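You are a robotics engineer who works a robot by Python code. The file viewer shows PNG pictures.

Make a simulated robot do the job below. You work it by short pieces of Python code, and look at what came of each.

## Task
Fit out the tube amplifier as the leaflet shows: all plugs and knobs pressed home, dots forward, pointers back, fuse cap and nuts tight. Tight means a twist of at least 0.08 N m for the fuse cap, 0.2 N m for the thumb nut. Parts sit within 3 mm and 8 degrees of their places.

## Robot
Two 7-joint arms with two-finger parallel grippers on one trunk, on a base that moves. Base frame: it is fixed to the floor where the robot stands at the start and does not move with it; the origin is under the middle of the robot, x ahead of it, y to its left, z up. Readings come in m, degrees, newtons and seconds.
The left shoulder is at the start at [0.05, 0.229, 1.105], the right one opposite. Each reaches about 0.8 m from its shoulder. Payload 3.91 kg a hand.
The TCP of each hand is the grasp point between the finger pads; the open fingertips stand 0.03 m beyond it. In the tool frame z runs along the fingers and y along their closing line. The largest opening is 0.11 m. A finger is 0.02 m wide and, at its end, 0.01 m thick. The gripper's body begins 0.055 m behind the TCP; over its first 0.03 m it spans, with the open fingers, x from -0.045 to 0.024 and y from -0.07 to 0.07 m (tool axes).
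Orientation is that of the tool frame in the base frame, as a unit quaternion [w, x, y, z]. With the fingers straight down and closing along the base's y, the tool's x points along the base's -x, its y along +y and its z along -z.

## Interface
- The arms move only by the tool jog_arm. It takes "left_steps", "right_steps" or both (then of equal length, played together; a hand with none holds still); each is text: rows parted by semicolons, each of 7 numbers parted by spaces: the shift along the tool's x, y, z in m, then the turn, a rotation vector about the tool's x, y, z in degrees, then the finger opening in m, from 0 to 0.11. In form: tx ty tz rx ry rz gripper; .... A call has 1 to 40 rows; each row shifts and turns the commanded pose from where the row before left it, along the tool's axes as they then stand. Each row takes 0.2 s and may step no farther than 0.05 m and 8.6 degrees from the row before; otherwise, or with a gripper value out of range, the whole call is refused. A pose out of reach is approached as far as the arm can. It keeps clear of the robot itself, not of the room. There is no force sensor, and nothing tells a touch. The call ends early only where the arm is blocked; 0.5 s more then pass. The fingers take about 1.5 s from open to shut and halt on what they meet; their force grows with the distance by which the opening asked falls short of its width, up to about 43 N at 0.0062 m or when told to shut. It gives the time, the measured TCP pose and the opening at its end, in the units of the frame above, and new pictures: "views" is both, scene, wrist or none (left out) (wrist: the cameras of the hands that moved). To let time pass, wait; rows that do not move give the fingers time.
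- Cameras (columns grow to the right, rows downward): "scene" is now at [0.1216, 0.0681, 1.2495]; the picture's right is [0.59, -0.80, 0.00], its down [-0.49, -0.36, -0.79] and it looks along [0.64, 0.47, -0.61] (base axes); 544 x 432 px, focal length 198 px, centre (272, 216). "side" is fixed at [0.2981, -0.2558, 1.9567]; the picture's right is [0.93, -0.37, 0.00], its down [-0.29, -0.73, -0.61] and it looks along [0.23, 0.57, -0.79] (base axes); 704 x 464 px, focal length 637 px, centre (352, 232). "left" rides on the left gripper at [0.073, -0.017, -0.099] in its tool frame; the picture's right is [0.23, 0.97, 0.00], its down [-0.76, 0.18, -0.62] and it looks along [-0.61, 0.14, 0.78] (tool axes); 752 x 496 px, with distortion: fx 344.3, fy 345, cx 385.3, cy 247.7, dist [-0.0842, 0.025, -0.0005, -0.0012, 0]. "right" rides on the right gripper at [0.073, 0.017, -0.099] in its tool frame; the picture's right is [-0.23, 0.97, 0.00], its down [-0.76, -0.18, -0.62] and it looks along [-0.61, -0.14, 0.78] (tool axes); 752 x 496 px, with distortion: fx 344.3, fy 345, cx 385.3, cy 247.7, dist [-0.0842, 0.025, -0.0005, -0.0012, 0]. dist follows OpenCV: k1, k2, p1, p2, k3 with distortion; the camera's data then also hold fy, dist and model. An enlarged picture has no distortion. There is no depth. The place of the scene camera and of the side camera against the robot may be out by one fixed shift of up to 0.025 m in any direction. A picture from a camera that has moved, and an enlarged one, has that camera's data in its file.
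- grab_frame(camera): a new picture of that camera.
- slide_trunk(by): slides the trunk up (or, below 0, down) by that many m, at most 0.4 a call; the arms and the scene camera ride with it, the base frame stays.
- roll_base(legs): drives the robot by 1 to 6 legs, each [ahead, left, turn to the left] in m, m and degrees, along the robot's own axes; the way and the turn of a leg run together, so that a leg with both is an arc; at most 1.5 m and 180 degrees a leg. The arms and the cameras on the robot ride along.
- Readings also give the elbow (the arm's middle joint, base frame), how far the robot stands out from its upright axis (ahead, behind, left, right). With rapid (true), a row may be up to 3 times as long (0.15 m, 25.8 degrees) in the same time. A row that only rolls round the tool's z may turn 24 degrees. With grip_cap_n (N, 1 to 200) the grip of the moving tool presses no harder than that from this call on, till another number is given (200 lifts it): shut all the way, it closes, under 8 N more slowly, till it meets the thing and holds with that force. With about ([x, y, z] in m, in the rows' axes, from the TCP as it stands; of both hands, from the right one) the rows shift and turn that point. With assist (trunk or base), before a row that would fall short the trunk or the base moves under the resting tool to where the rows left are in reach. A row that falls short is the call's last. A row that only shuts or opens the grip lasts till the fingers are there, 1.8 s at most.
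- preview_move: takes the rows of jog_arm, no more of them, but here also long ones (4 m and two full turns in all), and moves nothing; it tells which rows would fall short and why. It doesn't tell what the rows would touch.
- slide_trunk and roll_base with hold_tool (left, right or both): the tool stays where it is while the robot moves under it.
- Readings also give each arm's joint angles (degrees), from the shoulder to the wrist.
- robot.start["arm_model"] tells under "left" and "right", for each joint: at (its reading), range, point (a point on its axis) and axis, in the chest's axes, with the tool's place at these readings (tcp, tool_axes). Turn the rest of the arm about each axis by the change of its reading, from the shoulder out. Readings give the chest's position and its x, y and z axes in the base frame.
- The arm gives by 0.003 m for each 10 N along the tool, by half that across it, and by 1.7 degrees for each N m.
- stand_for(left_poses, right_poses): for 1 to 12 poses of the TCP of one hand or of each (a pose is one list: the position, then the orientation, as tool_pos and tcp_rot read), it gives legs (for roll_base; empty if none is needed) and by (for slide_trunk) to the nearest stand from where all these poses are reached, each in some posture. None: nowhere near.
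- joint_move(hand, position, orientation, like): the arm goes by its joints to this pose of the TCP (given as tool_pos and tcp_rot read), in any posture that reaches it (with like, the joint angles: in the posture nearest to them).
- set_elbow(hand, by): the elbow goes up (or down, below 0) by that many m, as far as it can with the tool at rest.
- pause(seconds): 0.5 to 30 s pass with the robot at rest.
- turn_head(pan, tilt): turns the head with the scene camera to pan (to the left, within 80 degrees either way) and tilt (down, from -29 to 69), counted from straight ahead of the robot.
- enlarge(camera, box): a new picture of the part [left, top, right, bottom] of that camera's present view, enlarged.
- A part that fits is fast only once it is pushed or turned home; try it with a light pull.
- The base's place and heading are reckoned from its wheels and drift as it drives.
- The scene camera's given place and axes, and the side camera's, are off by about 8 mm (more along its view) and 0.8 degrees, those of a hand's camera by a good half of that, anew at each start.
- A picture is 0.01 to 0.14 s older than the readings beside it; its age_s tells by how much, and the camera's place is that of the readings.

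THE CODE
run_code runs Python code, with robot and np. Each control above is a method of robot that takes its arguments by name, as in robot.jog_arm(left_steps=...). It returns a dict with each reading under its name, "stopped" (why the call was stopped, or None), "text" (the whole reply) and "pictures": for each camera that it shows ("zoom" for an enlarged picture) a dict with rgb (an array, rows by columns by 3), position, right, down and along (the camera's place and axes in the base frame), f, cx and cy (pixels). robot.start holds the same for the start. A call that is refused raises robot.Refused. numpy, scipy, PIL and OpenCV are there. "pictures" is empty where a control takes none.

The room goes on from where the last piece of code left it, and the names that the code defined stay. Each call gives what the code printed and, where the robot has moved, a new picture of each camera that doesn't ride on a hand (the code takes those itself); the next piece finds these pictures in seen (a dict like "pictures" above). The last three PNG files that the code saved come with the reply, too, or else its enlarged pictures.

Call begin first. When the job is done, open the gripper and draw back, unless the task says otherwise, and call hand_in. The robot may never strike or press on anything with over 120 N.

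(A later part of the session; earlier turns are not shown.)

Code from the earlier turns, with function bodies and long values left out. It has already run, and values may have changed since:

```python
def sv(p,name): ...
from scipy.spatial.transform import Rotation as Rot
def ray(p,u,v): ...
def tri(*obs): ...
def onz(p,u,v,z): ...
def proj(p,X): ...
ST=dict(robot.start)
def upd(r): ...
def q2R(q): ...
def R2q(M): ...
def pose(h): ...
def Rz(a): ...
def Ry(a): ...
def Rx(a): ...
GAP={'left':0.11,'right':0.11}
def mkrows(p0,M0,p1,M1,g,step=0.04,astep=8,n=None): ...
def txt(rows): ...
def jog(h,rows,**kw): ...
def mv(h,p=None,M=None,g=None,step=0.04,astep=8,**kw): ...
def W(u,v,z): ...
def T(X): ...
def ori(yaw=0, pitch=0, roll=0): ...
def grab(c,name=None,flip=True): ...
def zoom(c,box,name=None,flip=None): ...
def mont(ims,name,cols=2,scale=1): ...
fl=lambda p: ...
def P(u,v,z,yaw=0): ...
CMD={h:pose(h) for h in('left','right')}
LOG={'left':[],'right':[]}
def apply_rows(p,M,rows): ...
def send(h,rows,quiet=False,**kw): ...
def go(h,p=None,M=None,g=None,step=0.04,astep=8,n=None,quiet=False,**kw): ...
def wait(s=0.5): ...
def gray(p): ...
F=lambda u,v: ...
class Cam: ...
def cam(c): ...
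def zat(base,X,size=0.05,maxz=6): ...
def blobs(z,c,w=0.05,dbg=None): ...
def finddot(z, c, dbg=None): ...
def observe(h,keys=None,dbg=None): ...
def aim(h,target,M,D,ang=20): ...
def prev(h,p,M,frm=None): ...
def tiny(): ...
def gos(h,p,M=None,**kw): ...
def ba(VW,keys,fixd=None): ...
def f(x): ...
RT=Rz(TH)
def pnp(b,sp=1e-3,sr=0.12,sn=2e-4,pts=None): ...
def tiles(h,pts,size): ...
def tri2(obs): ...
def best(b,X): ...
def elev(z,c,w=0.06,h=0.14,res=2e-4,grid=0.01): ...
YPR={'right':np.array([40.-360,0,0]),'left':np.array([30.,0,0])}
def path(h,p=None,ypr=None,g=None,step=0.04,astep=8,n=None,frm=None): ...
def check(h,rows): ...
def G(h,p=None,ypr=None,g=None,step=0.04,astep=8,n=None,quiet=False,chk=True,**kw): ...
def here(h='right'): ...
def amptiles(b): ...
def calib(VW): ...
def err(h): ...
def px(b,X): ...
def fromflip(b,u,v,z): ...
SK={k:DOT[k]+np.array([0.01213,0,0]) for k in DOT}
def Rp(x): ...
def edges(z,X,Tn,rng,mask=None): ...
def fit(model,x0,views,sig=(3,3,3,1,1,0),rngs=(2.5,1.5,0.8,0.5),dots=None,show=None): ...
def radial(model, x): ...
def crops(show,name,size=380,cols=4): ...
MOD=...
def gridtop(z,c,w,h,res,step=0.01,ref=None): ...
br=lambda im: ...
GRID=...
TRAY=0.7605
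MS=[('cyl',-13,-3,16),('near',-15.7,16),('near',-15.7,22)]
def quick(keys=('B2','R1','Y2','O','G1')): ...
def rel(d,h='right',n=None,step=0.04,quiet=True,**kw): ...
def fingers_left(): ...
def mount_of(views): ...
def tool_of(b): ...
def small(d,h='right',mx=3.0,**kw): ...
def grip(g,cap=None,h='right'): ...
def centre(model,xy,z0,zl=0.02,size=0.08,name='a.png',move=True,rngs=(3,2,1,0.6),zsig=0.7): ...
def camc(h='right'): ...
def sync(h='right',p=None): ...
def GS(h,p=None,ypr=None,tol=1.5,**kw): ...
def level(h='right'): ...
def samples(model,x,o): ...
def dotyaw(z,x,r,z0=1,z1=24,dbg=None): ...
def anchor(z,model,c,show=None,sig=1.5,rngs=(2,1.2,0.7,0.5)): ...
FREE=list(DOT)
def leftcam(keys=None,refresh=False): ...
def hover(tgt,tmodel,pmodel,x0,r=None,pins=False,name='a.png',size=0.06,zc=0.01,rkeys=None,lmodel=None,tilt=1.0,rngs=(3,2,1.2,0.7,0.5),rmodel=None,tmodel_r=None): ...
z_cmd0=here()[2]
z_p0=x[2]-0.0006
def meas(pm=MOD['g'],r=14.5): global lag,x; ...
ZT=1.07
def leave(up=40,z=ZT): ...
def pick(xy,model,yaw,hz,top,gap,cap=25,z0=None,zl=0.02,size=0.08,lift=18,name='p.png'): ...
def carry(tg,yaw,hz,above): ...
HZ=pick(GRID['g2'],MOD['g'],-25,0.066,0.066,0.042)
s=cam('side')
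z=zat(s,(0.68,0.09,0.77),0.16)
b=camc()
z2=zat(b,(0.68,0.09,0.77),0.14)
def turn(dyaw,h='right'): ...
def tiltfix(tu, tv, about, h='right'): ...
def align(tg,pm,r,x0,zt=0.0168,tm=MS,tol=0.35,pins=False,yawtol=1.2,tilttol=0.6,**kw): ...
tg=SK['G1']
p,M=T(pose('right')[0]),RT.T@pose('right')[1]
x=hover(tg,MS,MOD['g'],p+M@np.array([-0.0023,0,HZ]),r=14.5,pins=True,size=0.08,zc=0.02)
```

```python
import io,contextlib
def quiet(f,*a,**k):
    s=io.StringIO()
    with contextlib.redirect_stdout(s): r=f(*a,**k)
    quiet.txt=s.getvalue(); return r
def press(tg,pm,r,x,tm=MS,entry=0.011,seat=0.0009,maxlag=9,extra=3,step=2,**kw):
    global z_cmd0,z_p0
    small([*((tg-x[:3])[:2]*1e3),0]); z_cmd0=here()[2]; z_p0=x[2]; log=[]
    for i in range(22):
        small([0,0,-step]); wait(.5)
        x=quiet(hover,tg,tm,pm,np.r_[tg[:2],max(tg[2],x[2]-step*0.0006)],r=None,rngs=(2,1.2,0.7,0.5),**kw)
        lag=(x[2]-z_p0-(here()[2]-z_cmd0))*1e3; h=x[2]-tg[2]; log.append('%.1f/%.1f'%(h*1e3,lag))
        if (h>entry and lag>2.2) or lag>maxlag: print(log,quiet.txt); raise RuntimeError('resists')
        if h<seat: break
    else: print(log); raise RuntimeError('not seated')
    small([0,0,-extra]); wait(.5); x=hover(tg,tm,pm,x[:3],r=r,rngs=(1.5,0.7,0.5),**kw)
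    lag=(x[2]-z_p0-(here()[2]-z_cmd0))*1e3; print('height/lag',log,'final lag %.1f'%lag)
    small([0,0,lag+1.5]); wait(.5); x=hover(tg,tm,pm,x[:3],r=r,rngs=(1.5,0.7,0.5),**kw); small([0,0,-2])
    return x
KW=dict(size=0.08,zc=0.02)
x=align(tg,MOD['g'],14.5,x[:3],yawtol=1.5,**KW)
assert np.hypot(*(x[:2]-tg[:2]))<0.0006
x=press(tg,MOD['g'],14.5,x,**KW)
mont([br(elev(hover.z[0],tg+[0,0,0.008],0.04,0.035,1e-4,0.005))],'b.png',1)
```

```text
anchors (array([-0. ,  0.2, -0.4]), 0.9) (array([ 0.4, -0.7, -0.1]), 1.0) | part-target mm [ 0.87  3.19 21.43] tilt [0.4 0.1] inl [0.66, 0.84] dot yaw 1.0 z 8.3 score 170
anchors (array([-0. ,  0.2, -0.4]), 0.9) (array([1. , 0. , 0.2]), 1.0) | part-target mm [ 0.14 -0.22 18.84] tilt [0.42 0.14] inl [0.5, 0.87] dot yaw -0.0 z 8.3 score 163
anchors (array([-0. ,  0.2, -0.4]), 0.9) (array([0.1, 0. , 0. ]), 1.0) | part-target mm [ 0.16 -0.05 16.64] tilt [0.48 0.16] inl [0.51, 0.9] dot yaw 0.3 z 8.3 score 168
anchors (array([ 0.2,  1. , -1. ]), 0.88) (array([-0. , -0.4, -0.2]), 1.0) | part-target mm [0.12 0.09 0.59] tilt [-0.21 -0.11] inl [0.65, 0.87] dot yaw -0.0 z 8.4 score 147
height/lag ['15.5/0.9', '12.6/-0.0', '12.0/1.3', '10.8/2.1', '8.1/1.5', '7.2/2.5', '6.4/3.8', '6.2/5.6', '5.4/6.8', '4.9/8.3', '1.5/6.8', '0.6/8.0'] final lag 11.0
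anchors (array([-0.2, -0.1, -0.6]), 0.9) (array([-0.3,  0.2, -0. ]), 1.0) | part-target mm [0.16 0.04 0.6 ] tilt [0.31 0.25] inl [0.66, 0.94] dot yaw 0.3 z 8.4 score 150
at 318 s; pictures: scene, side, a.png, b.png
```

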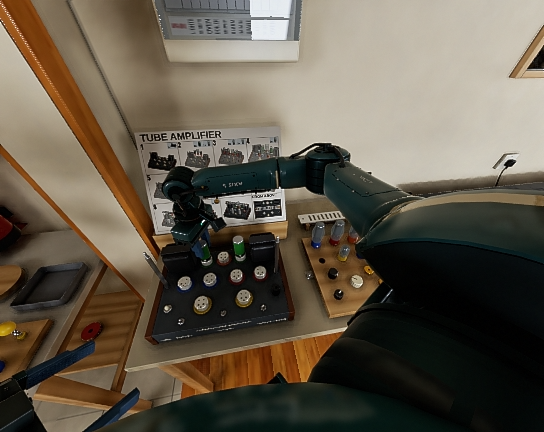

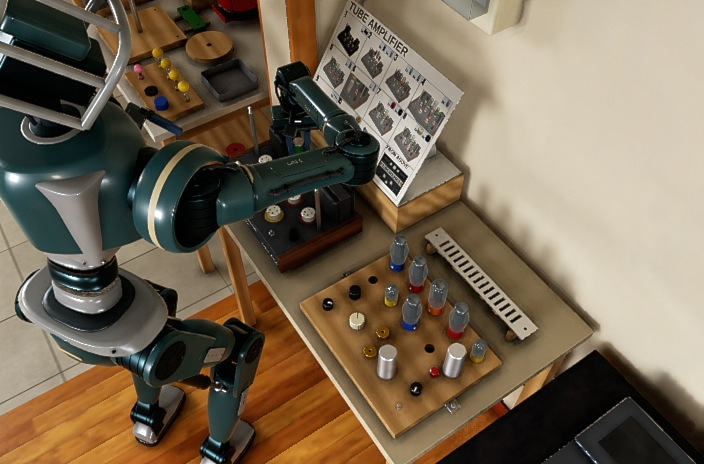

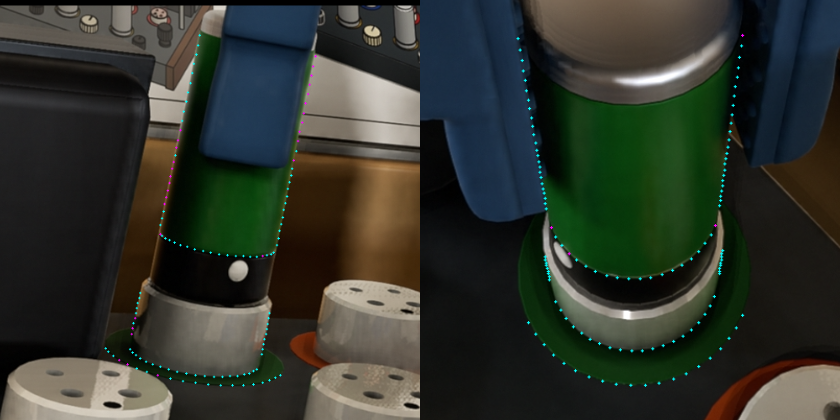

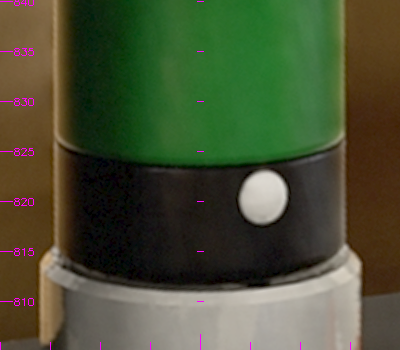

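```python
grip(0.038); FREE.remove('G1'); leave(40)
MOD['st']=[('cyl',3,20,15.9),('near',26,15.9)]
MOD['st_tray']=[('cyl',3,20,15.9),('near',1,15.9),('near',26,15.9)]
ZT=1.09
HZ=pick(GRID['o'],MOD['st_tray'],-10,0.102,0.112,0.048,zl=0.03,size=0.09); print(HZ)
tg=SK['O']; carry(tg,-10,HZ,0.024)
p,M=T(pose('right')[0]),RT.T@pose('right')[1]
x=hover(tg,MS,MOD['st'],p+M@np.array([0,0,HZ]),r=15.9,pins=True,size=0.08,zc=0.02,rngs=(4,2.5,1.2,0.7,0.5))
c=tg+[0,0,0.07]; mont([br(elev(zat(leftcam(),c,0.16),c,0.08,0.16,2.5e-4))],'b.png',1)
```

```text
gap 0.0379
r at [0.7992 0.1707 0.9165] first [ 3.1  3.2 -1.2] now [-1.2 -0.4  2.5] [-0.29  0.29 -0.23]
[77.9, 104.5, -90.2, 95.7, -88.2, 78.1, -149.0]
part [0.7979 0.1707 0.7629] inl [0.67] from tool [  -0.29    0.49 -155.37] tool xy [-0.2   1.09]
part [0.7975 0.1705 0.7613] inl [0.73] from tool [   0.87    1.27 -128.6 ] tool xy [-1.23  1.84]
part [0.7982 0.1706 0.7624] inl [0.67] from tool [   0.41   -0.79 -100.49] tool xy [-1.07 -0.23]
gap 0.0342
part [0.7968 0.1714 0.7625] inl [0.7] from tool [   0.71    0.17 -100.53] tool xy [-1.1   0.85]
part [0.7987 0.1706 0.7798] inl [0.67] from tool [   0.57    0.28 -100.04] tool xy [-0.92  0.86]
gap 0.0342
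0.10166617034444925
r at [0.7599 0.6156 0.9524] first [2.1 1.7 1. ] now [ 1.2 -0.6  0.6] [-0.29  0.29 -0.23]
[86.6, 44.6, -89.3, 100.4, -92.4, 88.9, -84.1]
anchors (array([-0. ,  0.2, -0.4]), 0.6) (array([0.4, 0.6, 0. ]), 1.0) | part-target mm [ 1.19  0.75 22.39] tilt [2.   1.91] inl [0.73, 0.73] dot yaw -0.3 z 8.7 score 167 pins yaw 1.2 inl 0.73
at 362 s; pictures: scene, side, p.png, a.png, b.png
```

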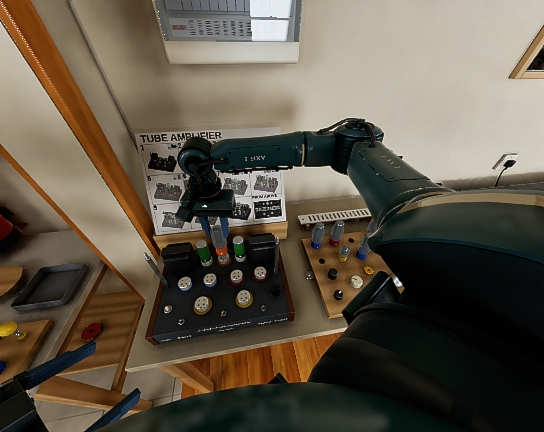

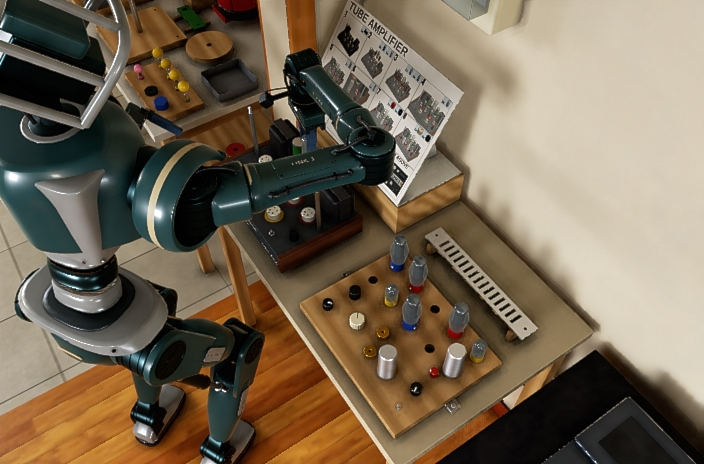

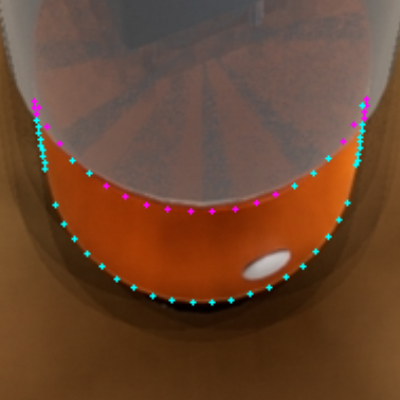

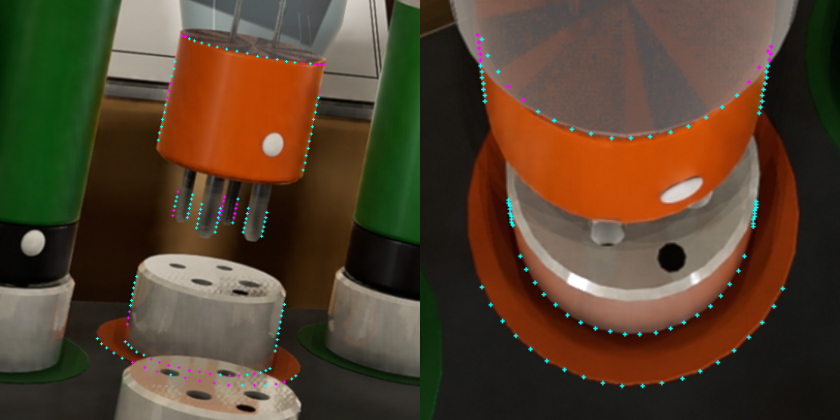

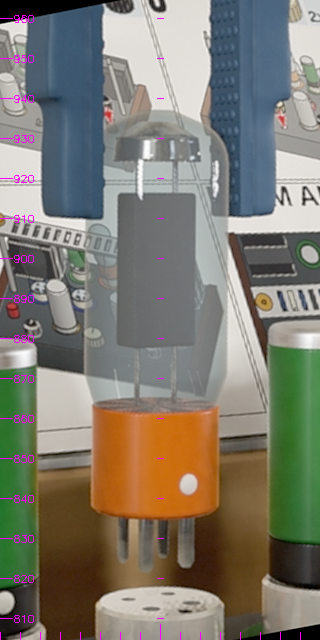

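```python
_samples2=samples
CAMS={}
def samples(model,x,o):
    if isinstance(model,dict):
        el=np.degrees(np.arctan2(o[2]-x[2],np.hypot(*(o[:2]-x[:2])))); model=model['steep'] if el>35 else model['flat']
    return _samples2(model,x,o)
def basemod(r,h,extra=(),extra_steep=()):
    return {'flat':[('cyl',2,h-2,r),('near',0,r-1)]+list(extra),'steep':[('cyl',2,h-8,r),('near',1,r)]+list(extra_steep)}
MOD['o']=basemod(15.9,26,[('cyl',36,54,17.8),('cyl',54,72,17.8)],[('cyl',36,54,17.8),('cyl',54,72,17.8)])
x=hover(tg,MS,MOD['o'],x[:3],r=15.9,pins=True,size=0.1,zc=0.03,tilt=0.15,rngs=(2.5,1.2,0.7,0.5))
print(radial(MOD['o'],x))
zl,zr=hover.z; print('right dot',dotyaw(zr,x,15.9))
c=np.r_[x[:2],x[2]-0.015]; im=gridtop(zr,np.r_[tg[:2],x[2]-0.0145],0.04,0.04,1e-4,0.005,tg)
mont([im],'b.png',1)
```

```text
anchors (array([-0. ,  0.2, -0.4]), 0.59) (array([0.4, 0.6, 0. ]), 1.0) | part-target mm [ 1.92  0.44 23.3 ] tilt [ 0.13 -0.69] inl [0.64, 0.91] dot yaw 0.4 z 8.5 score 161 pins yaw 1.8 inl 0.75
{0: 0.11, 1: -0.02, 2: 0.05, 3: -0.0}
right dot (np.float64(-0.03021411556375142), np.float64(8.71478672985782), 158.31822204589844)
at 362 s; pictures: a.png, b.png
```

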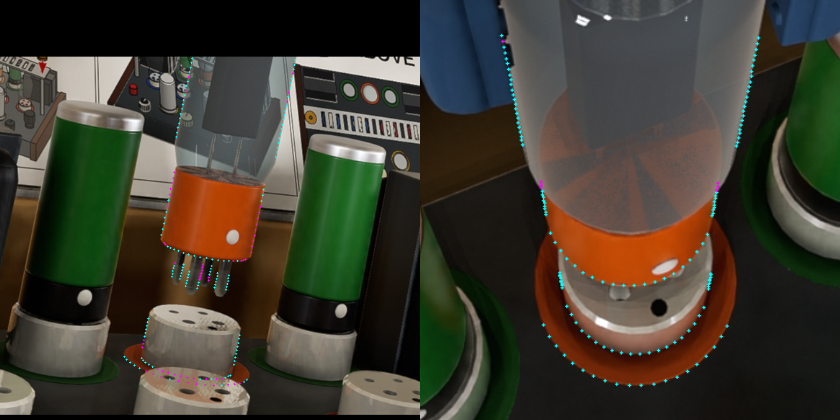

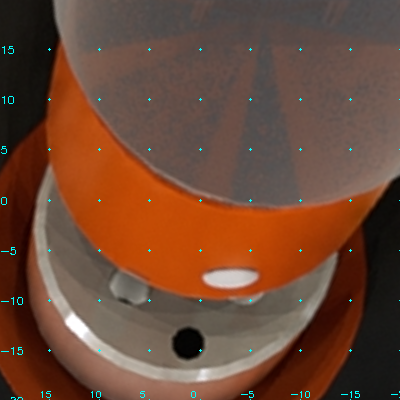

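```python
KW=dict(size=0.1,zc=0.03,tilt=0.15)
x=align(tg,MOD['o'],15.9,x[:3],yawtol=1.5,tilttol=1.0,**KW)
assert np.hypot(*(x[:2]-tg[:2]))<0.0006
x=press(tg,MOD['o'],15.9,x,maxlag=10,extra=2,**KW)
mont([br(elev(hover.z[0],tg+[0,0,0.008],0.04,0.035,1e-4,0.005))],'b.png',1)
```

```text
anchors (array([-0. ,  0.2, -0.4]), 0.59) (array([0.4, 0.6, 0. ]), 1.0) | part-target mm [ 1.92  0.44 23.29] tilt [ 0.13 -0.7 ] inl [0.64, 0.91] dot yaw 0.4 z 8.5 score 151
anchors (array([-0. ,  0.2, -0.4]), 0.59) (array([-0.4, -0. , -0.1]), 1.0) | part-target mm [ 0.88  0.66 19.94] tilt [ 0.03 -0.88] inl [0.7, 0.92] dot yaw 0.4 z 8.5 score 163
anchors (array([ 0. ,  0.2, -0.3]), 0.64) (array([-0.1,  0.4, -0.1]), 1.0) | part-target mm [-1.74 -0.02 17.01] tilt [ 0.07 -0.63] inl [0.78, 0.89] dot yaw -0.0 z 8.5 score 159
anchors (array([-0. ,  0.1, -0.4]), 0.59) (array([-0.1, -0.2, -0. ]), 1.0) | part-target mm [ 0.15 -1.45 16.8 ] tilt [-0.02 -0.55] inl [0.71, 0.93] dot yaw 0.0 z 8.5 score 160
anchors (array([-0. ,  0.2, -0.4]), 0.6) (array([ 0.6, -0.6,  0.3]), 0.98) | part-target mm [ 0.38  0.2  16.6 ] tilt [ 0.07 -0.52] inl [0.68, 0.89] dot yaw 0.4 z 8.5 score 144
anchors (array([ 0. ,  0.2, -0.3]), 0.62) (array([-0. , -0.3,  0. ]), 1.0) | part-target mm [ 0.48  0.16 17.45] tilt [ 0.09 -0.6 ] inl [0.63, 0.89] dot yaw 0.4 z 8.5 score 165
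anchors (array([ 0. ,  0.2, -0.4]), 0.62) (array([-0.3,  0.1, -0.1]), 1.0) | part-target mm [-0.57  0.19 17.21] tilt [ 0.02 -0.64] inl [0.75, 0.89] dot yaw -0.2 z 8.5 score 164
anchors (array([ 0.1,  0.3, -0.5]), 0.6) (array([0.7, 0.2, 0.2]), 1.0) | part-target mm [ 0.16 -0.03  0.42] tilt [-0.36 -0.74] inl [0.76, 0.89] dot yaw 0.3 z 8.8 score 144
height/lag ['14.2/-1.0', '12.2/-1.0', '10.3/-0.9', '8.2/-1.1', '6.9/-0.3', '4.2/-1.1', '2.9/-0.3', '0.4/-0.8'] final lag 1.2
anchors (array([-0. ,  0.2, -0.6]), 0.57) (array([0.9, 0.3, 0.3]), 1.0) | part-target mm [ 0.12 -0.01  0.46] tilt [-0.3 -0.8] inl [0.82, 0.89] dot yaw 0.2 z 8.9 score 130
at 380 s; pictures: scene, side, a.png, b.png
```

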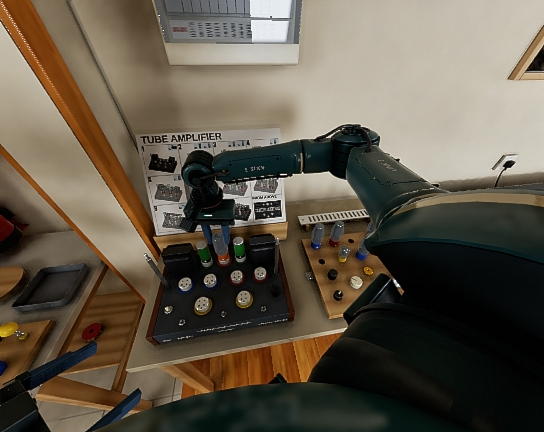

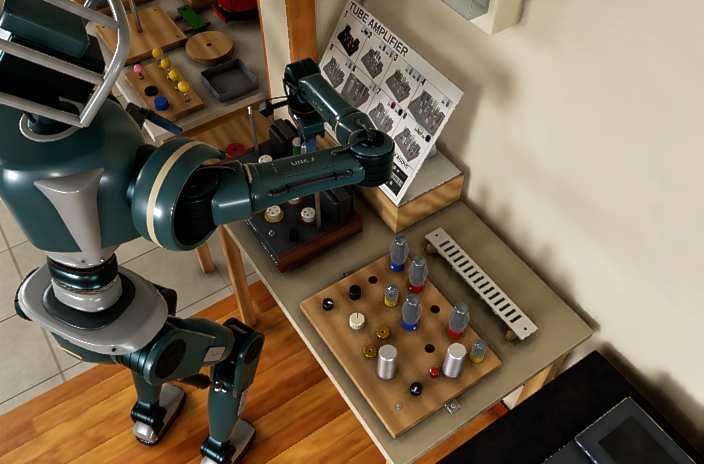

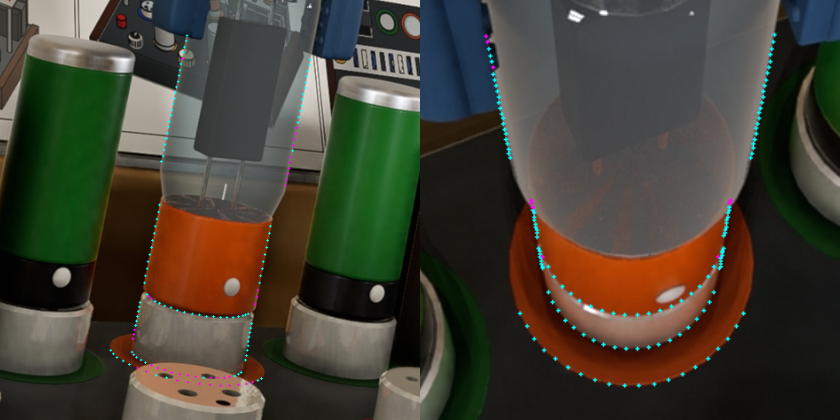

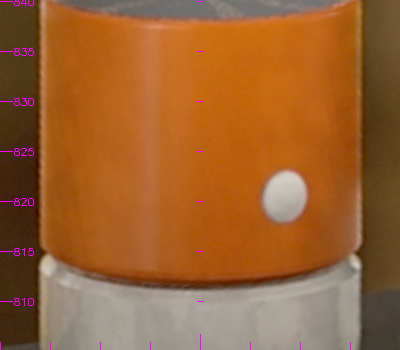

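```python
def probe(pm,r,steps,tm=MS):
    global x
    out=[]
    for s_ in steps:
        small([0,0,s_]); wait(.5); x=quiet(hover,tg,tm,pm,np.r_[tg[:2],x[2]],r=r,rngs=(2,1.2,0.7,0.5),**KW)
        out.append('%.2f/%.1f/tool %.1f'%((x[2]-tg[2])*1e3,(x[2]-z_p0-(here()[2]-z_cmd0))*1e3,(hover.tool[0][2]-x[2])*1e3))
    print(out)
probe(MOD['o'],15.9,[-3,-3,-1,3,3,2,1,1,-3])
```

```text
['0.40/3.5/tool 101.5', '0.44/6.5/tool 101.5', '0.40/7.5/tool 101.5', '0.42/4.5/tool 101.6', '0.43/1.5/tool 101.6', '0.43/-0.5/tool 101.6', '0.38/-1.5/tool 101.6', '0.46/-2.5/tool 101.5', '0.43/0.5/tool 101.6']
at 389 s; pictures: scene, side, a.png
```

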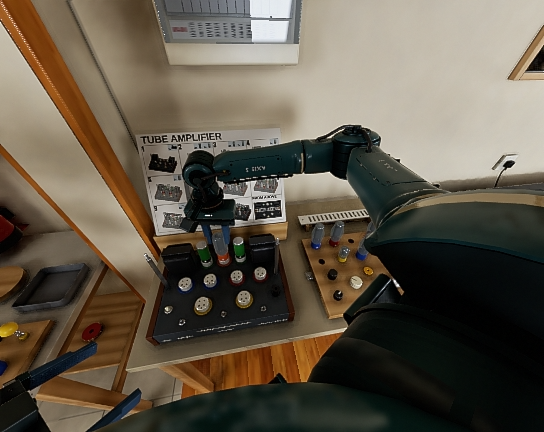

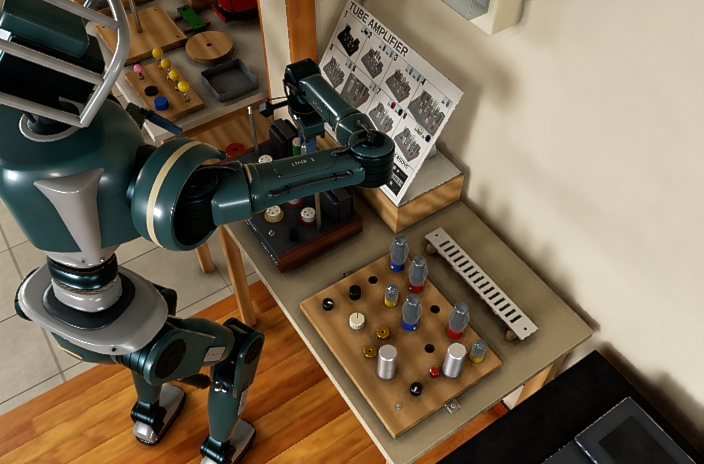

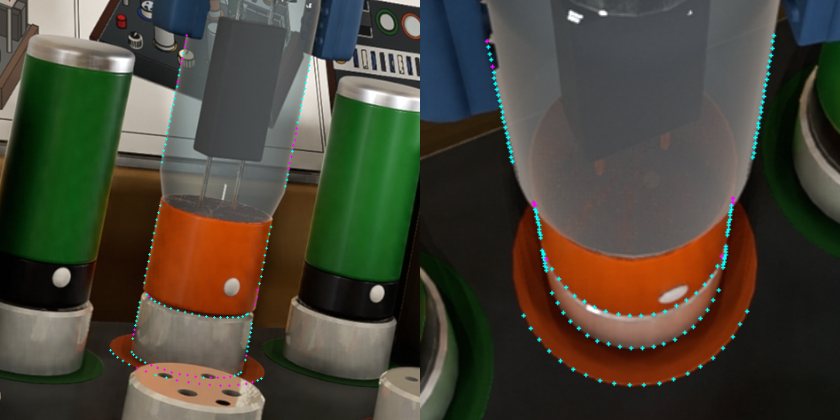

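```python
probe(MOD['o'],15.9,[3,1,1,1])
print(err('right'))
```

```text
['0.45/-2.5/tool 101.5', '0.45/-3.5/tool 101.6', '0.47/-4.5/tool 101.5', '0.42/-5.5/tool 101.6']
(array([ 2.6, -0. , -3.6]), array([ 0.09, -0.13, -0.  ]))
at 392 s; pictures: scene, side, a.png
```

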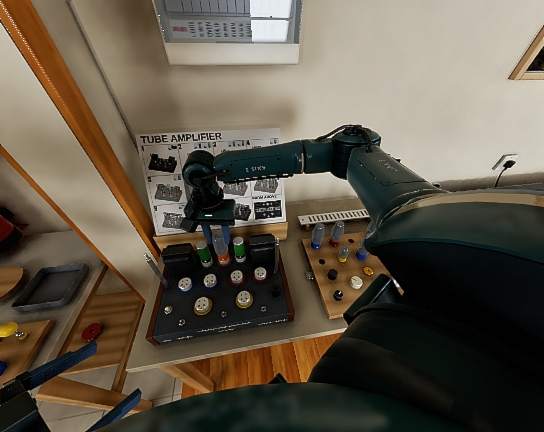

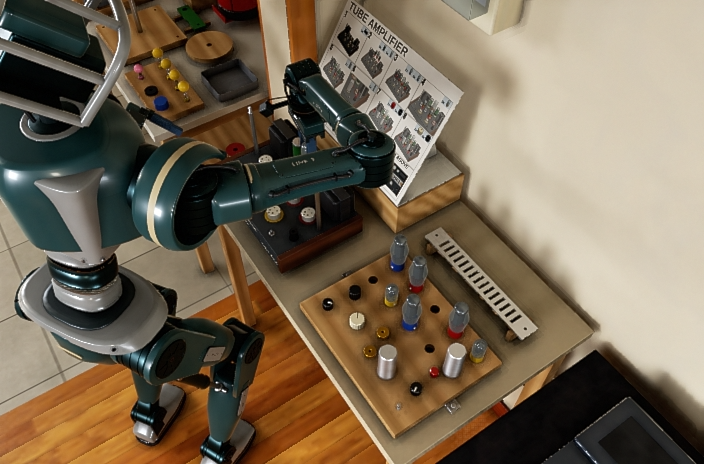

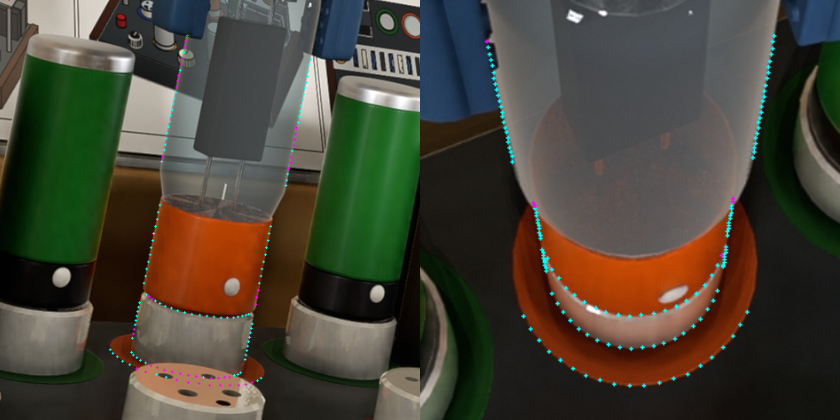

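```python
small([0,0,-5]); grip(0.044); FREE.remove('O'); small((0,0,30)); G('right',(*here()[:2],1.0),quiet=True)
KW=dict(size=0.08,zc=0.02)
for k,yaw in[('G2',-80),('G1',60)]:
    tg=SK[k]
    G('right',(*tg[:2],1.0),(yaw,0,0),g=0.042,quiet=True); GS('right',(*tg[:2],0.975),tol=1.0)
    b=camc(); z=zat(b,tg+[0,0,0.03],0.1); anchor(z,MS,tg,rngs=(3,2,1,0.5)); b.o=z.o; p,M=tool_of(b); d=(np.r_[tg[:2],0.93]-p)*1e3; print(d); small(d)
    x=hover(tg,MS,MOD['g'],tg,**KW); d=(np.r_[tg[:2],tg[2]+0.07]-hover.tool[0])*1e3; print(d); assert np.hypot(*d[:2])<4; small(d); wait(.5)
    x=hover(tg,MS,MOD['g'],tg,**KW); d=(np.r_[tg[:2],tg[2]+0.07]-hover.tool[0])*1e3; print(d); small(d*[1,1,0])
    grip(0,25); z_cmd0=here()[2]; z_p0=x[2]
    probe(MOD['g'],14.5,[-3,-3,-2,3,3,3,2,1,-3,-1])
    grip(0.039); small((0,0,42)); G('right',(*here()[:2],1.0),quiet=True)
```

```text
gap 0.0441
r at [0.7599 0.5656 0.975 ] first [ 1.3 -0.2  0.1] now [0.6 0.2 0.3] [0.08 0.08 0.02]
[ -0.767    0.1015 -44.8441]
anchors (array([-0. ,  0.2, -0.4]), 0.84) (array([ 0.1,  1. , -0.4]), 0.22) | part-target mm [-0.66  0.27  0.35] tilt [0.6  0.85] inl [0.69, 0.57] 
[ -1.5577   2.1184 -45.4958]
anchors (array([-0. ,  0.1, -0.4]), 0.83) (array([ 0.6,  5. , -2.3]), 0.29) | part-target mm [-0.12 -0.4   0.36] tilt [-0.16  0.81] inl [0.74, 0.51] 
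[ 2.2351  3.0859 -3.4201]
gap 0.0277
['0.88/3.5/tool 70.5', '0.70/6.3/tool 70.4', '0.69/8.3/tool 69.7', '0.69/5.3/tool 70.0', '0.75/2.4/tool 70.8', '0.96/-0.4/tool 70.1', '0.80/-2.6/tool 70.4', '1.27/-3.1/tool 70.3', '0.82/-0.5/tool 70.3', '0.85/0.5/tool 70.3']
gap 0.0387
r at [0.7599 0.6656 0.975 ] first [ 2.2 -1.6  1.8] now [-0.   0.8  0.1] [0.12 0.3  0.19]
[ -0.3777  -0.3945 -45.2975]
anchors (array([-0. ,  0.2, -0.4]), 0.9) (array([ 0.4, -0.3, -0. ]), 1.0) | part-target mm [0.07 0.01 0.62] tilt [0.21 0.15] inl [0.62, 0.87] 
[  0.7584   0.4084 -43.8653]
anchors (array([-0. ,  0.2, -0.4]), 0.93) (array([0.5, 0. , 0.2]), 1.0) | part-target mm [-0.05 -0.11  0.54] tilt [-0.31  0.7 ] inl [0.74, 0.87] 
[ 1.9471 -0.7665 -1.0887]
gap 0.0278
['0.51/3.0/tool 70.7', '0.45/5.9/tool 71.0', '0.48/7.9/tool 70.9', '0.42/4.9/tool 71.2', '0.50/2.0/tool 71.2', '0.53/-1.0/tool 71.2', '0.51/-3.0/tool 71.0', '0.62/-3.9/tool 70.9', '0.57/-1.0/tool 71.0', '0.58/0.0/tool 71.0']
gap 0.0387
at 487 s; pictures: scene, side, a.png
```

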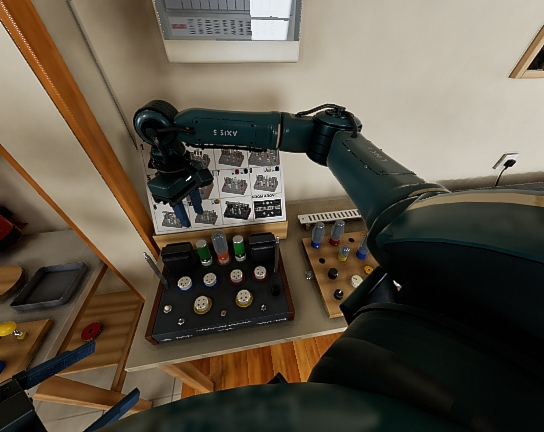

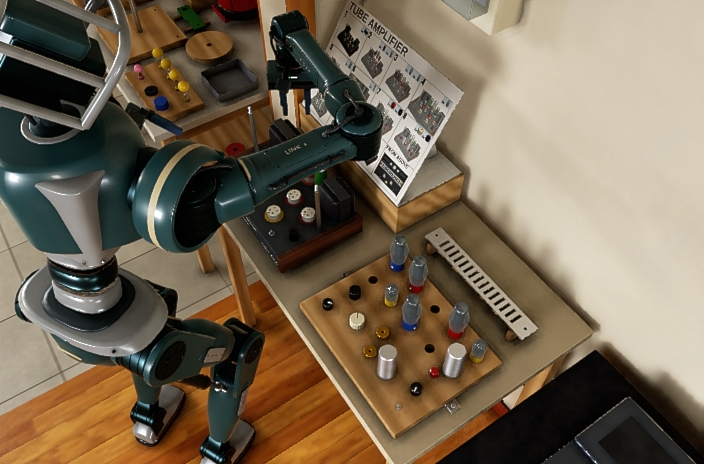

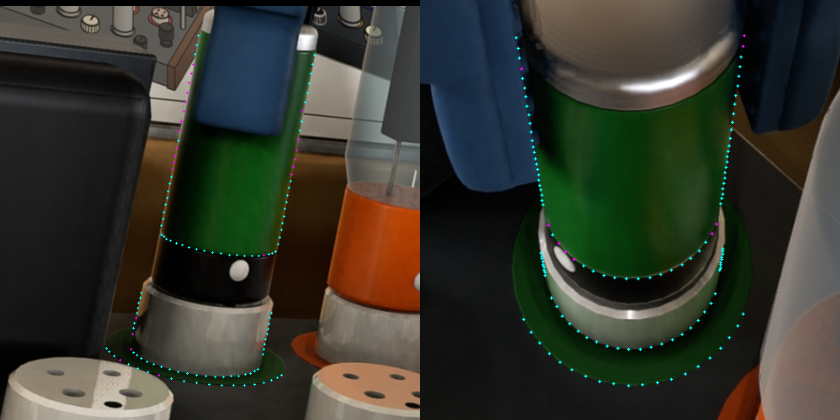

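```python
def seats(keys,rs,name='b.png'):
    l=leftcam(); ims=[]
    for k,r in zip(keys,rs):
        z=zat(l,SK[k],0.05); a=anchor(z,MS,SK[k]); yw,dz,sc=dotyaw(z,np.r_[SK[k],0,0,0],r); print(k,a,'yaw %.1f dot z %.2f score %d'%(yw,dz,sc))
        ims.append(br(elev(z,SK[k]+[0,0,0.004],0.04,0.03,1.2e-4,0.005)))
    mont(ims,name,min(len(ims),4))
seats(['G1','O','G2'],[14.5,15.9,14.5])
```

```text
G1 (array([-0.1,  0.2, -0.6]), 0.86) yaw -0.6 dot z 9.28 score 140
O (array([ 0. ,  0.3, -0.6]), 0.6) yaw 0.1 dot z 9.07 score 143
G2 (array([-0. ,  0.2, -0.6]), 0.83) yaw -1.3 dot z 9.27 score 160
at 487 s; pictures: b.png
```

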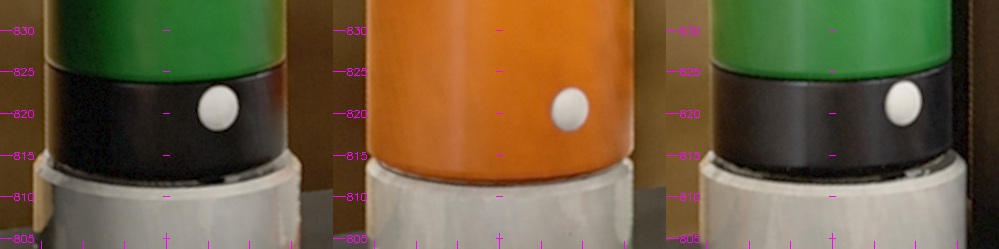

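```python
def tap(xy,ztop,yaw,depth=8,zs=1.0):
    G('right',(*xy,max(zs,here()[2])),(yaw,0,0),g=0.0,quiet=True); GS('right',(*xy,ztop+0.03+0.014),tol=1.0)
    small((np.r_[xy,ztop+0.032]-T(pose('right')[0]))*1e3); wait(.5); e0=err('right')[0][2]; out=[]
    for i in range(10):
        small((0,0,-2)); wait(.5); e=err('right')[0][2]-e0; out.append(round(float(e),1))
        if e>depth: break
    print('lag',out,'tip z',T(pose('right')[0])[2]-0.03); small((0,0,e+6)); G('right',(*here()[:2],zs),quiet=True)
for k in['G1','G2']: tap(SK[k][:2],0.8812,-60)
seats(['G1','O','G2'],[14.5,15.9,14.5])
```

```text
r at [0.7599 0.6656 0.9252] first [ 1.2  0.6 -0.2] now [-0.4 -1.1  0.2] [ 0.04  0.25 -0.1 ]
lag [0.4, 2.3, 4.3, 6.9, 8.9] tip z 0.8811999999999999
r at [0.7599 0.5656 0.9252] first [-4.5 -2.   0.8] now [2.2 1.6 0.1] [-0.12  0.23 -0.1 ]
lag [0.3, 2.3, 4.3, 6.2, 8.2] tip z 0.8817999999999999
G1 (array([-0.1,  0.2, -0.7]), 0.91) yaw -0.6 dot z 8.99 score 136
O (array([-0. ,  0.3, -0.6]), 0.59) yaw 0.0 dot z 9.09 score 132
G2 (array([-0.1,  0.2, -0.7]), 0.84) yaw -1.2 dot z 9.18 score 147
at 520 s; pictures: scene, side, b.png
```

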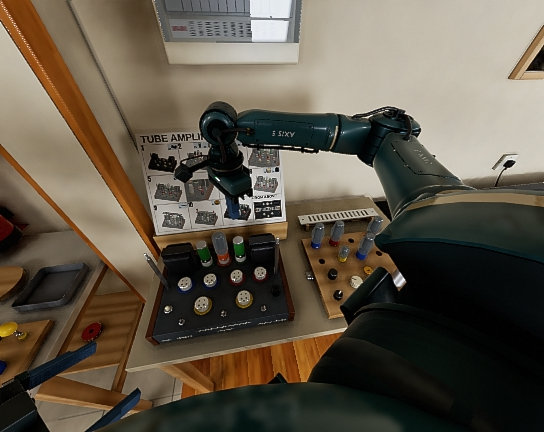

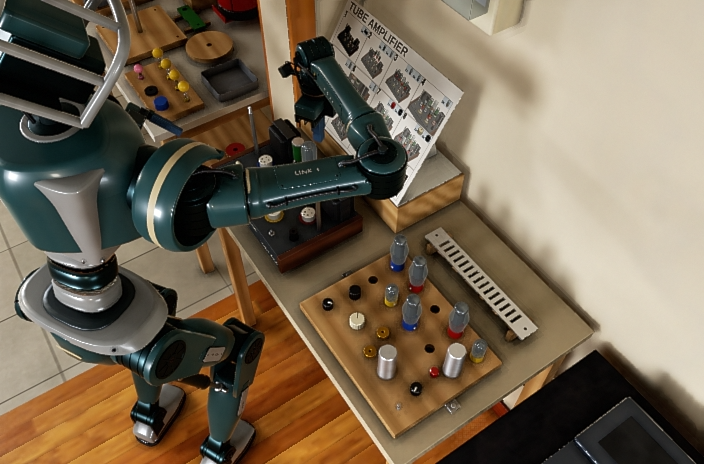

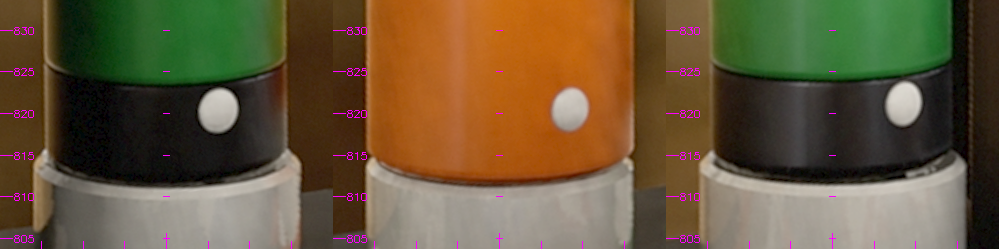

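```python
_samples3=_samples2
def _samples2(model,x,o):
    R=Rp(x); ol=R.T@(o-x[:3]); az=np.arctan2(ol[1],ol[0]); D=np.hypot(ol[0],ol[1]); P=[];Tn=[];ID=[]
    for i,m in enumerate(model):
        if m[0]=='cone':
            _,z0,z1,r0,r1=m; k=(r1-r0)/(z1-z0)
            for z in np.linspace(z0,z1,max(3,min(12,int(z1-z0)))):
                r=(r0+k*(z-z0))/1e3; z=z/1e3; c=(r+k*(ol[2]-z))/D
                if abs(c)>=0.95: continue
                for s in(1,-1):
                    a=az+s*np.arccos(c); P.append([r*np.cos(a),r*np.sin(a),z]); t=np.array([k*np.cos(a),k*np.sin(a),1]); Tn.append(t/np.linalg.norm(t)); ID.append(i)
        else:
            p,t,_=_samples3([m],x,o); P+=list(p);Tn+=list(t);ID+=[i]*len(p)
    return np.array(P),np.array(Tn),np.array(ID)
MOD['st_tray']=[('cyl',2,14,16.0),('near',1,16.0),('near',26,15.4)]
G('right',(*here()[:2],1.07),quiet=True); ZT=1.08
HZ=pick(GRID['r2'],MOD['st_tray'],-35,0.082,0.108,0.053,cap=30,zl=0.03,size=0.09); print(HZ)
tg=SK['R2']; carry(tg,55,HZ,0.026)
c=tg+[0,0,0.075]; mont([br(elev(zat(leftcam(),c,0.16),c,0.08,0.16,2e-4)),cam('right').rgb[::-1,::-1]],'b.png',2)
```

```text
r at [0.7992 0.1025 0.9125] first [ 0.9  2.  -0.7] now [ 0.  -0.9 -0.9] [-0.36  0.03  0.21]
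[80.2, 106.3, -94.7, 85.1, -86.2, 76.3, -136.9]
part [0.7981 0.1022 0.7604] inl [0.91] from tool [  -1.13    0.26 -151.45] tool xy [1.45 0.37]
part [0.7985 0.1028 0.7606] inl [0.92] from tool [  -1.62    0.66 -118.15] tool xy [1.93 0.23]
part [0.7991 0.1021 0.7613] inl [0.91] from tool [  0.14  -0.17 -81.61] tool xy [-0.    0.34]
gap 0.0398
part [0.7991 0.102  0.7613] inl [0.92] from tool [  0.07  -0.27 -81.83] tool xy [-0.    0.22]
part [0.7987 0.102  0.7768] inl [0.95] from tool [  0.41  -0.71 -83.37] tool xy [-0.51 -0.06]
gap 0.0398
0.08236509311967471
r at [0.6919 0.5136 0.9351] first [-2.4  0.4  0.4] now [-0.2  1.1 -0.3] [-0.11 -0.04 -0.09]
[68.9, 64.3, -75.4, 126.2, -99.9, 91.7, -144.3]
at 558 s; pictures: scene, side, p.png, b.png
```

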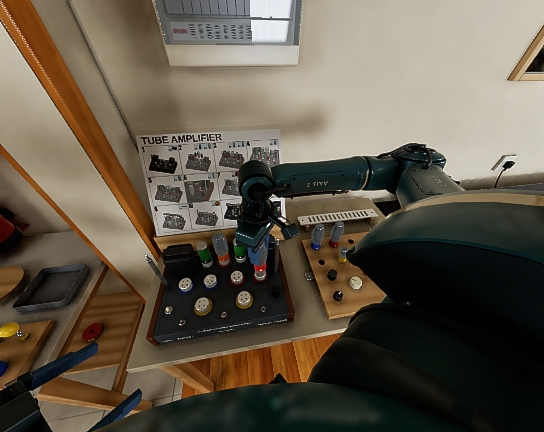

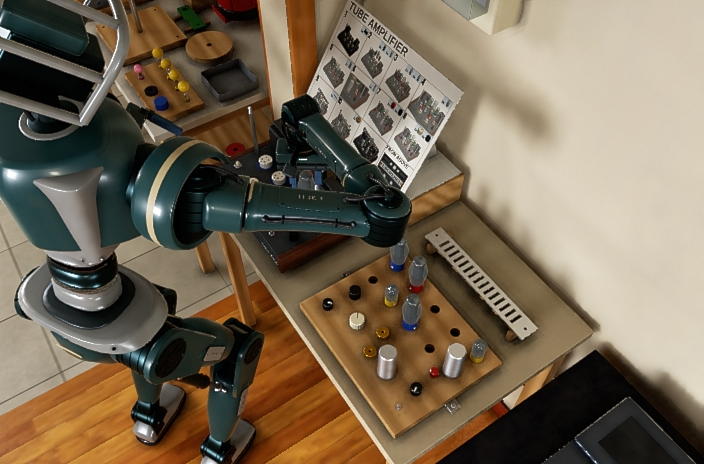

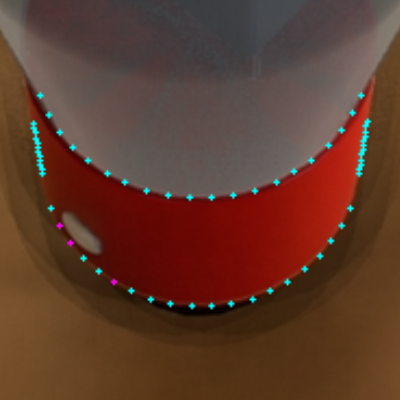

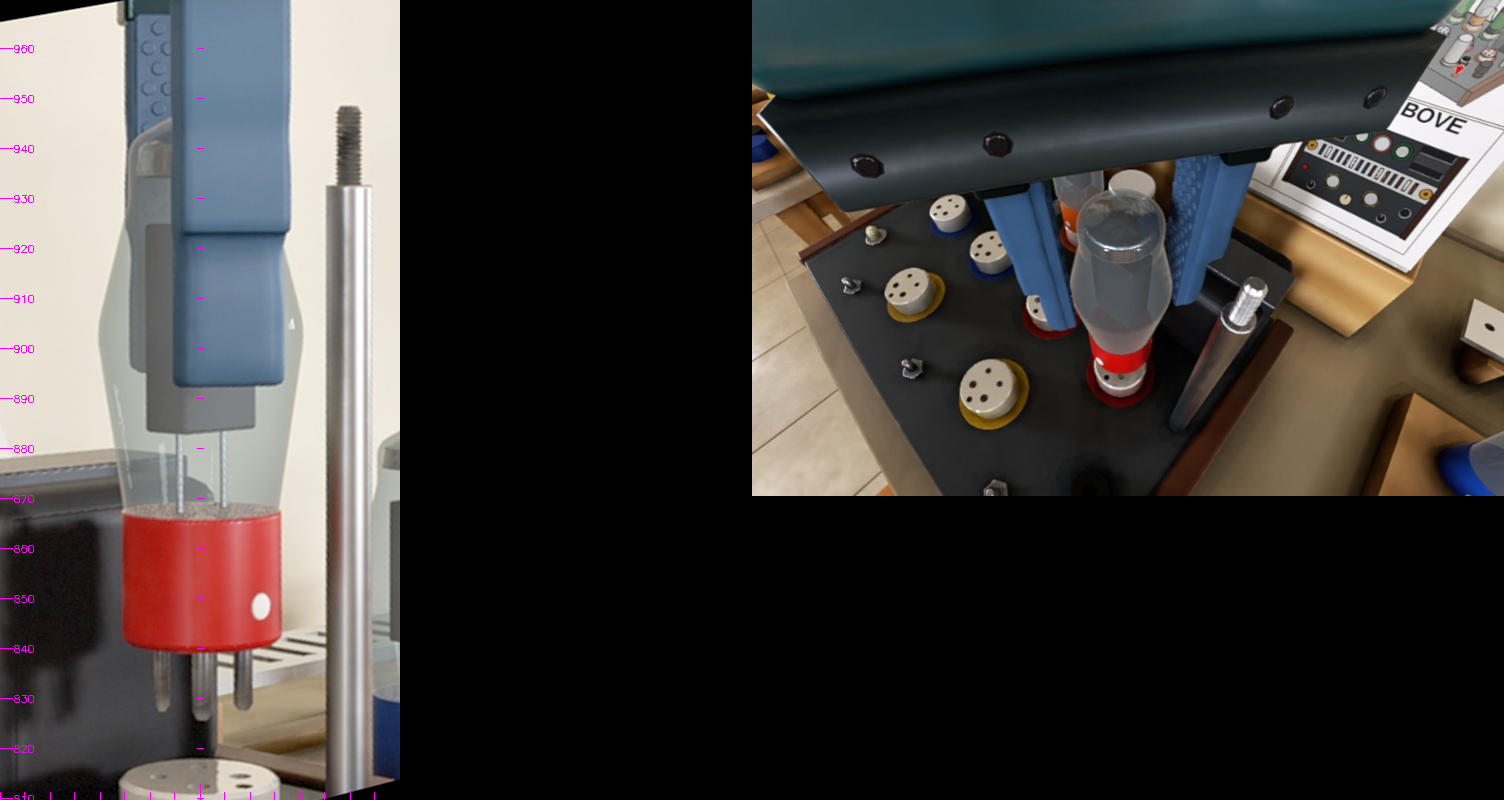

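```python
CONE=[('cone',31,40,16.5,17.9),('cone',41,50,18.05,19.45)]
MOD['st']={'flat':[('cyl',2,24,16.0),('near',0,15.0)]+CONE,'steep':[('cyl',2,14,16.0),('near',1,16.0),('near',26,15.4)]}
KW=dict(size=0.1,zc=0.03,tilt=0.15)
p,M=T(pose('right')[0]),RT.T@pose('right')[1]
x=hover(tg,MS,MOD['st'],p+M@np.array([0,0,HZ]),r=16,pins=True,rngs=(4,2.5,1.2,0.7,0.5),**KW)
print(radial(MOD['st'],x),(hover.tool[1].T@(x[:3]-hover.tool[0])*1e3), Rot.from_matrix(hover.tool[1]@(RT.T@ori(55)).T).as_rotvec(degrees=True))
```

```text
anchors (array([ 0. ,  0.2, -0.5]), 0.69) (array([-0.9, -0.9, -0.5]), 0.95) | part-target mm [ 0.13 -0.66 27.58] tilt [ 0.43 -0.02] inl [0.64, 0.97] dot yaw 0.1 z 8.5 score 173 pins yaw 1.6 inl 0.40
{0: 0.05, 1: -0.07, 2: -0.06, 3: -0.34} [ 0.0215  0.2455 80.9237] [-0.1491  0.069  -0.0398]
at 558 s; pictures: a.png
```

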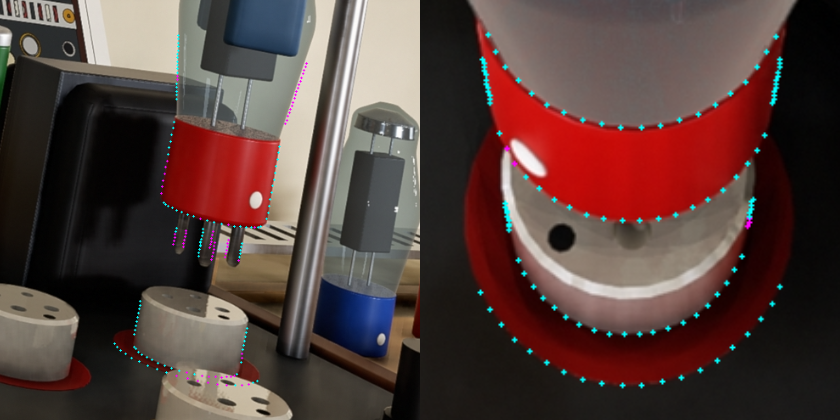

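```python
CONE=[('cone',31,40,16.2,17.55),('cone',41,50,17.7,19.1)]
MOD['st']['flat']=[('cyl',2,24,16.0),('near',0,15.0)]+CONE
def press(tg,pm,r,x,tm=MS,entry=0.011,seat=0.0010,maxlag=10,firm=7,pull=2.5,step=2,**kw):
    global z_cmd0,z_p0
    small([*((tg-x[:3])[:2]*1e3),0]); z_cmd0=here()[2]; z_p0=x[2]; log=[]
    def m(x,z,r=None):
        wait(.5); x=quiet(hover,tg,tm,pm,np.r_[tg[:2],z],r=r,rngs=(2,1.2,0.7,0.5),**kw)
        lag=(x[2]-z_p0-(here()[2]-z_cmd0))*1e3; log.append('%.1f/%.1f'%((x[2]-tg[2])*1e3,lag)); return x,lag
    for i in range(22):
        small([0,0,-step]); x,lag=m(x,max(tg[2],x[2]-step*0.0006)); h=x[2]-tg[2]
        if (h>entry and lag>2.6) or lag>maxlag: print(log,quiet.txt); raise RuntimeError('resists')
        if h<seat: break
    else: print(log); raise RuntimeError('not seated')
    small([0,0,-max(firm-lag,2)]); x,lag=m(x,x[2]); log.append('pull')
    small([0,0,lag+pull]); x,lag=m(x,x[2]); log.append('press')
    small([0,0,lag-firm]); x,lag=m(x,x[2])
    small([0,0,lag-0.5]); x,lag=m(x,x[2],r); print('height/lag',log); print(quiet.txt)
    return x
x=align(tg,MOD['st'],16,x[:3],yawtol=1.5,tilttol=1.0,**KW)
assert np.hypot(*(x[:2]-tg[:2]))<0.0007
x=press(tg,MOD['st'],16,x,**KW)
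seats(['R2'],[16])
```

```text
anchors (array([ 0. ,  0.2, -0.5]), 0.69) (array([-0.9, -0.9, -0.5]), 0.97) | part-target mm [ 0.03 -0.75 27.51] tilt [0.11 0.37] inl [0.91, 0.97] dot yaw -0.3 z 8.4 score 186
anchors (array([ 0. ,  0.2, -0.5]), 0.76) (array([-0.1, -0.2, -0.1]), 0.95) | part-target mm [ 0.19  0.53 18.57] tilt [0.09 0.38] inl [0.97, 0.97] dot yaw -0.3 z 8.4 score 183
anchors (array([ 0. ,  0.2, -0.5]), 0.71) (array([-0.1, -0.5, -0.1]), 0.95) | part-target mm [-0.04 -0.64 17.09] tilt [0.13 0.44] inl [0.95, 0.97] dot yaw -0.3 z 8.5 score 181
anchors (array([ 0. ,  0.2, -0.5]), 0.71) (array([ 0. , -0.4, -0.1]), 0.95) | part-target mm [-0.02 -0.5  17.18] tilt [0.13 0.46] inl [0.95, 0.97] dot yaw -0.4 z 8.5 score 165
anchors (array([ 0. ,  0.2, -0.5]), 0.72) (array([ 0.7, -0.6,  0.1]), 0.97) | part-target mm [ 0.34  1.65 17.03] tilt [0.16 0.37] inl [0.93, 0.97] dot yaw -0.2 z 8.5 score 171
anchors (array([ 0. ,  0.2, -0.5]), 0.71) (array([-0.2, -0.8, -0.3]), 0.95) | part-target mm [-0.03 -0.54 16.76] tilt [0.08 0.34] inl [0.94, 0.97] dot yaw -0.2 z 8.4 score 186
anchors (array([ 0. ,  0.2, -0.5]), 0.71) (array([-0.1, -0.8, -0.2]), 0.97) | part-target mm [-0.02 -0.37 16.81] tilt [0.09 0.36] inl [0.93, 0.97] dot yaw -0.3 z 8.5 score 175
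height/lag ['14.8/0.0', '13.1/0.3', '10.3/-0.6', '8.6/-0.3', '6.9/0.0', '4.1/-0.7', '2.4/-0.4', '0.4/-0.4', '0.5/7.0', 'pull', '0.4/-2.6', 'press', '0.5/7.1', '0.4/0.5']
anchors (array([ 0. ,  0.3, -0.9]), 0.67) (array([-0.5, -0.6, -0.3]), 0.98) | part-target mm [0.09 0.12 0.43] tilt [0.09 0.01] inl [0.75, 0.95] dot yaw 0.1 z 8.8 score 168

R2 (array([ 0.1,  0.3, -0.9]), 0.71) yaw -0.7 dot z 9.27 score 165
at 581 s; pictures: scene, side, a.png, b.png
```

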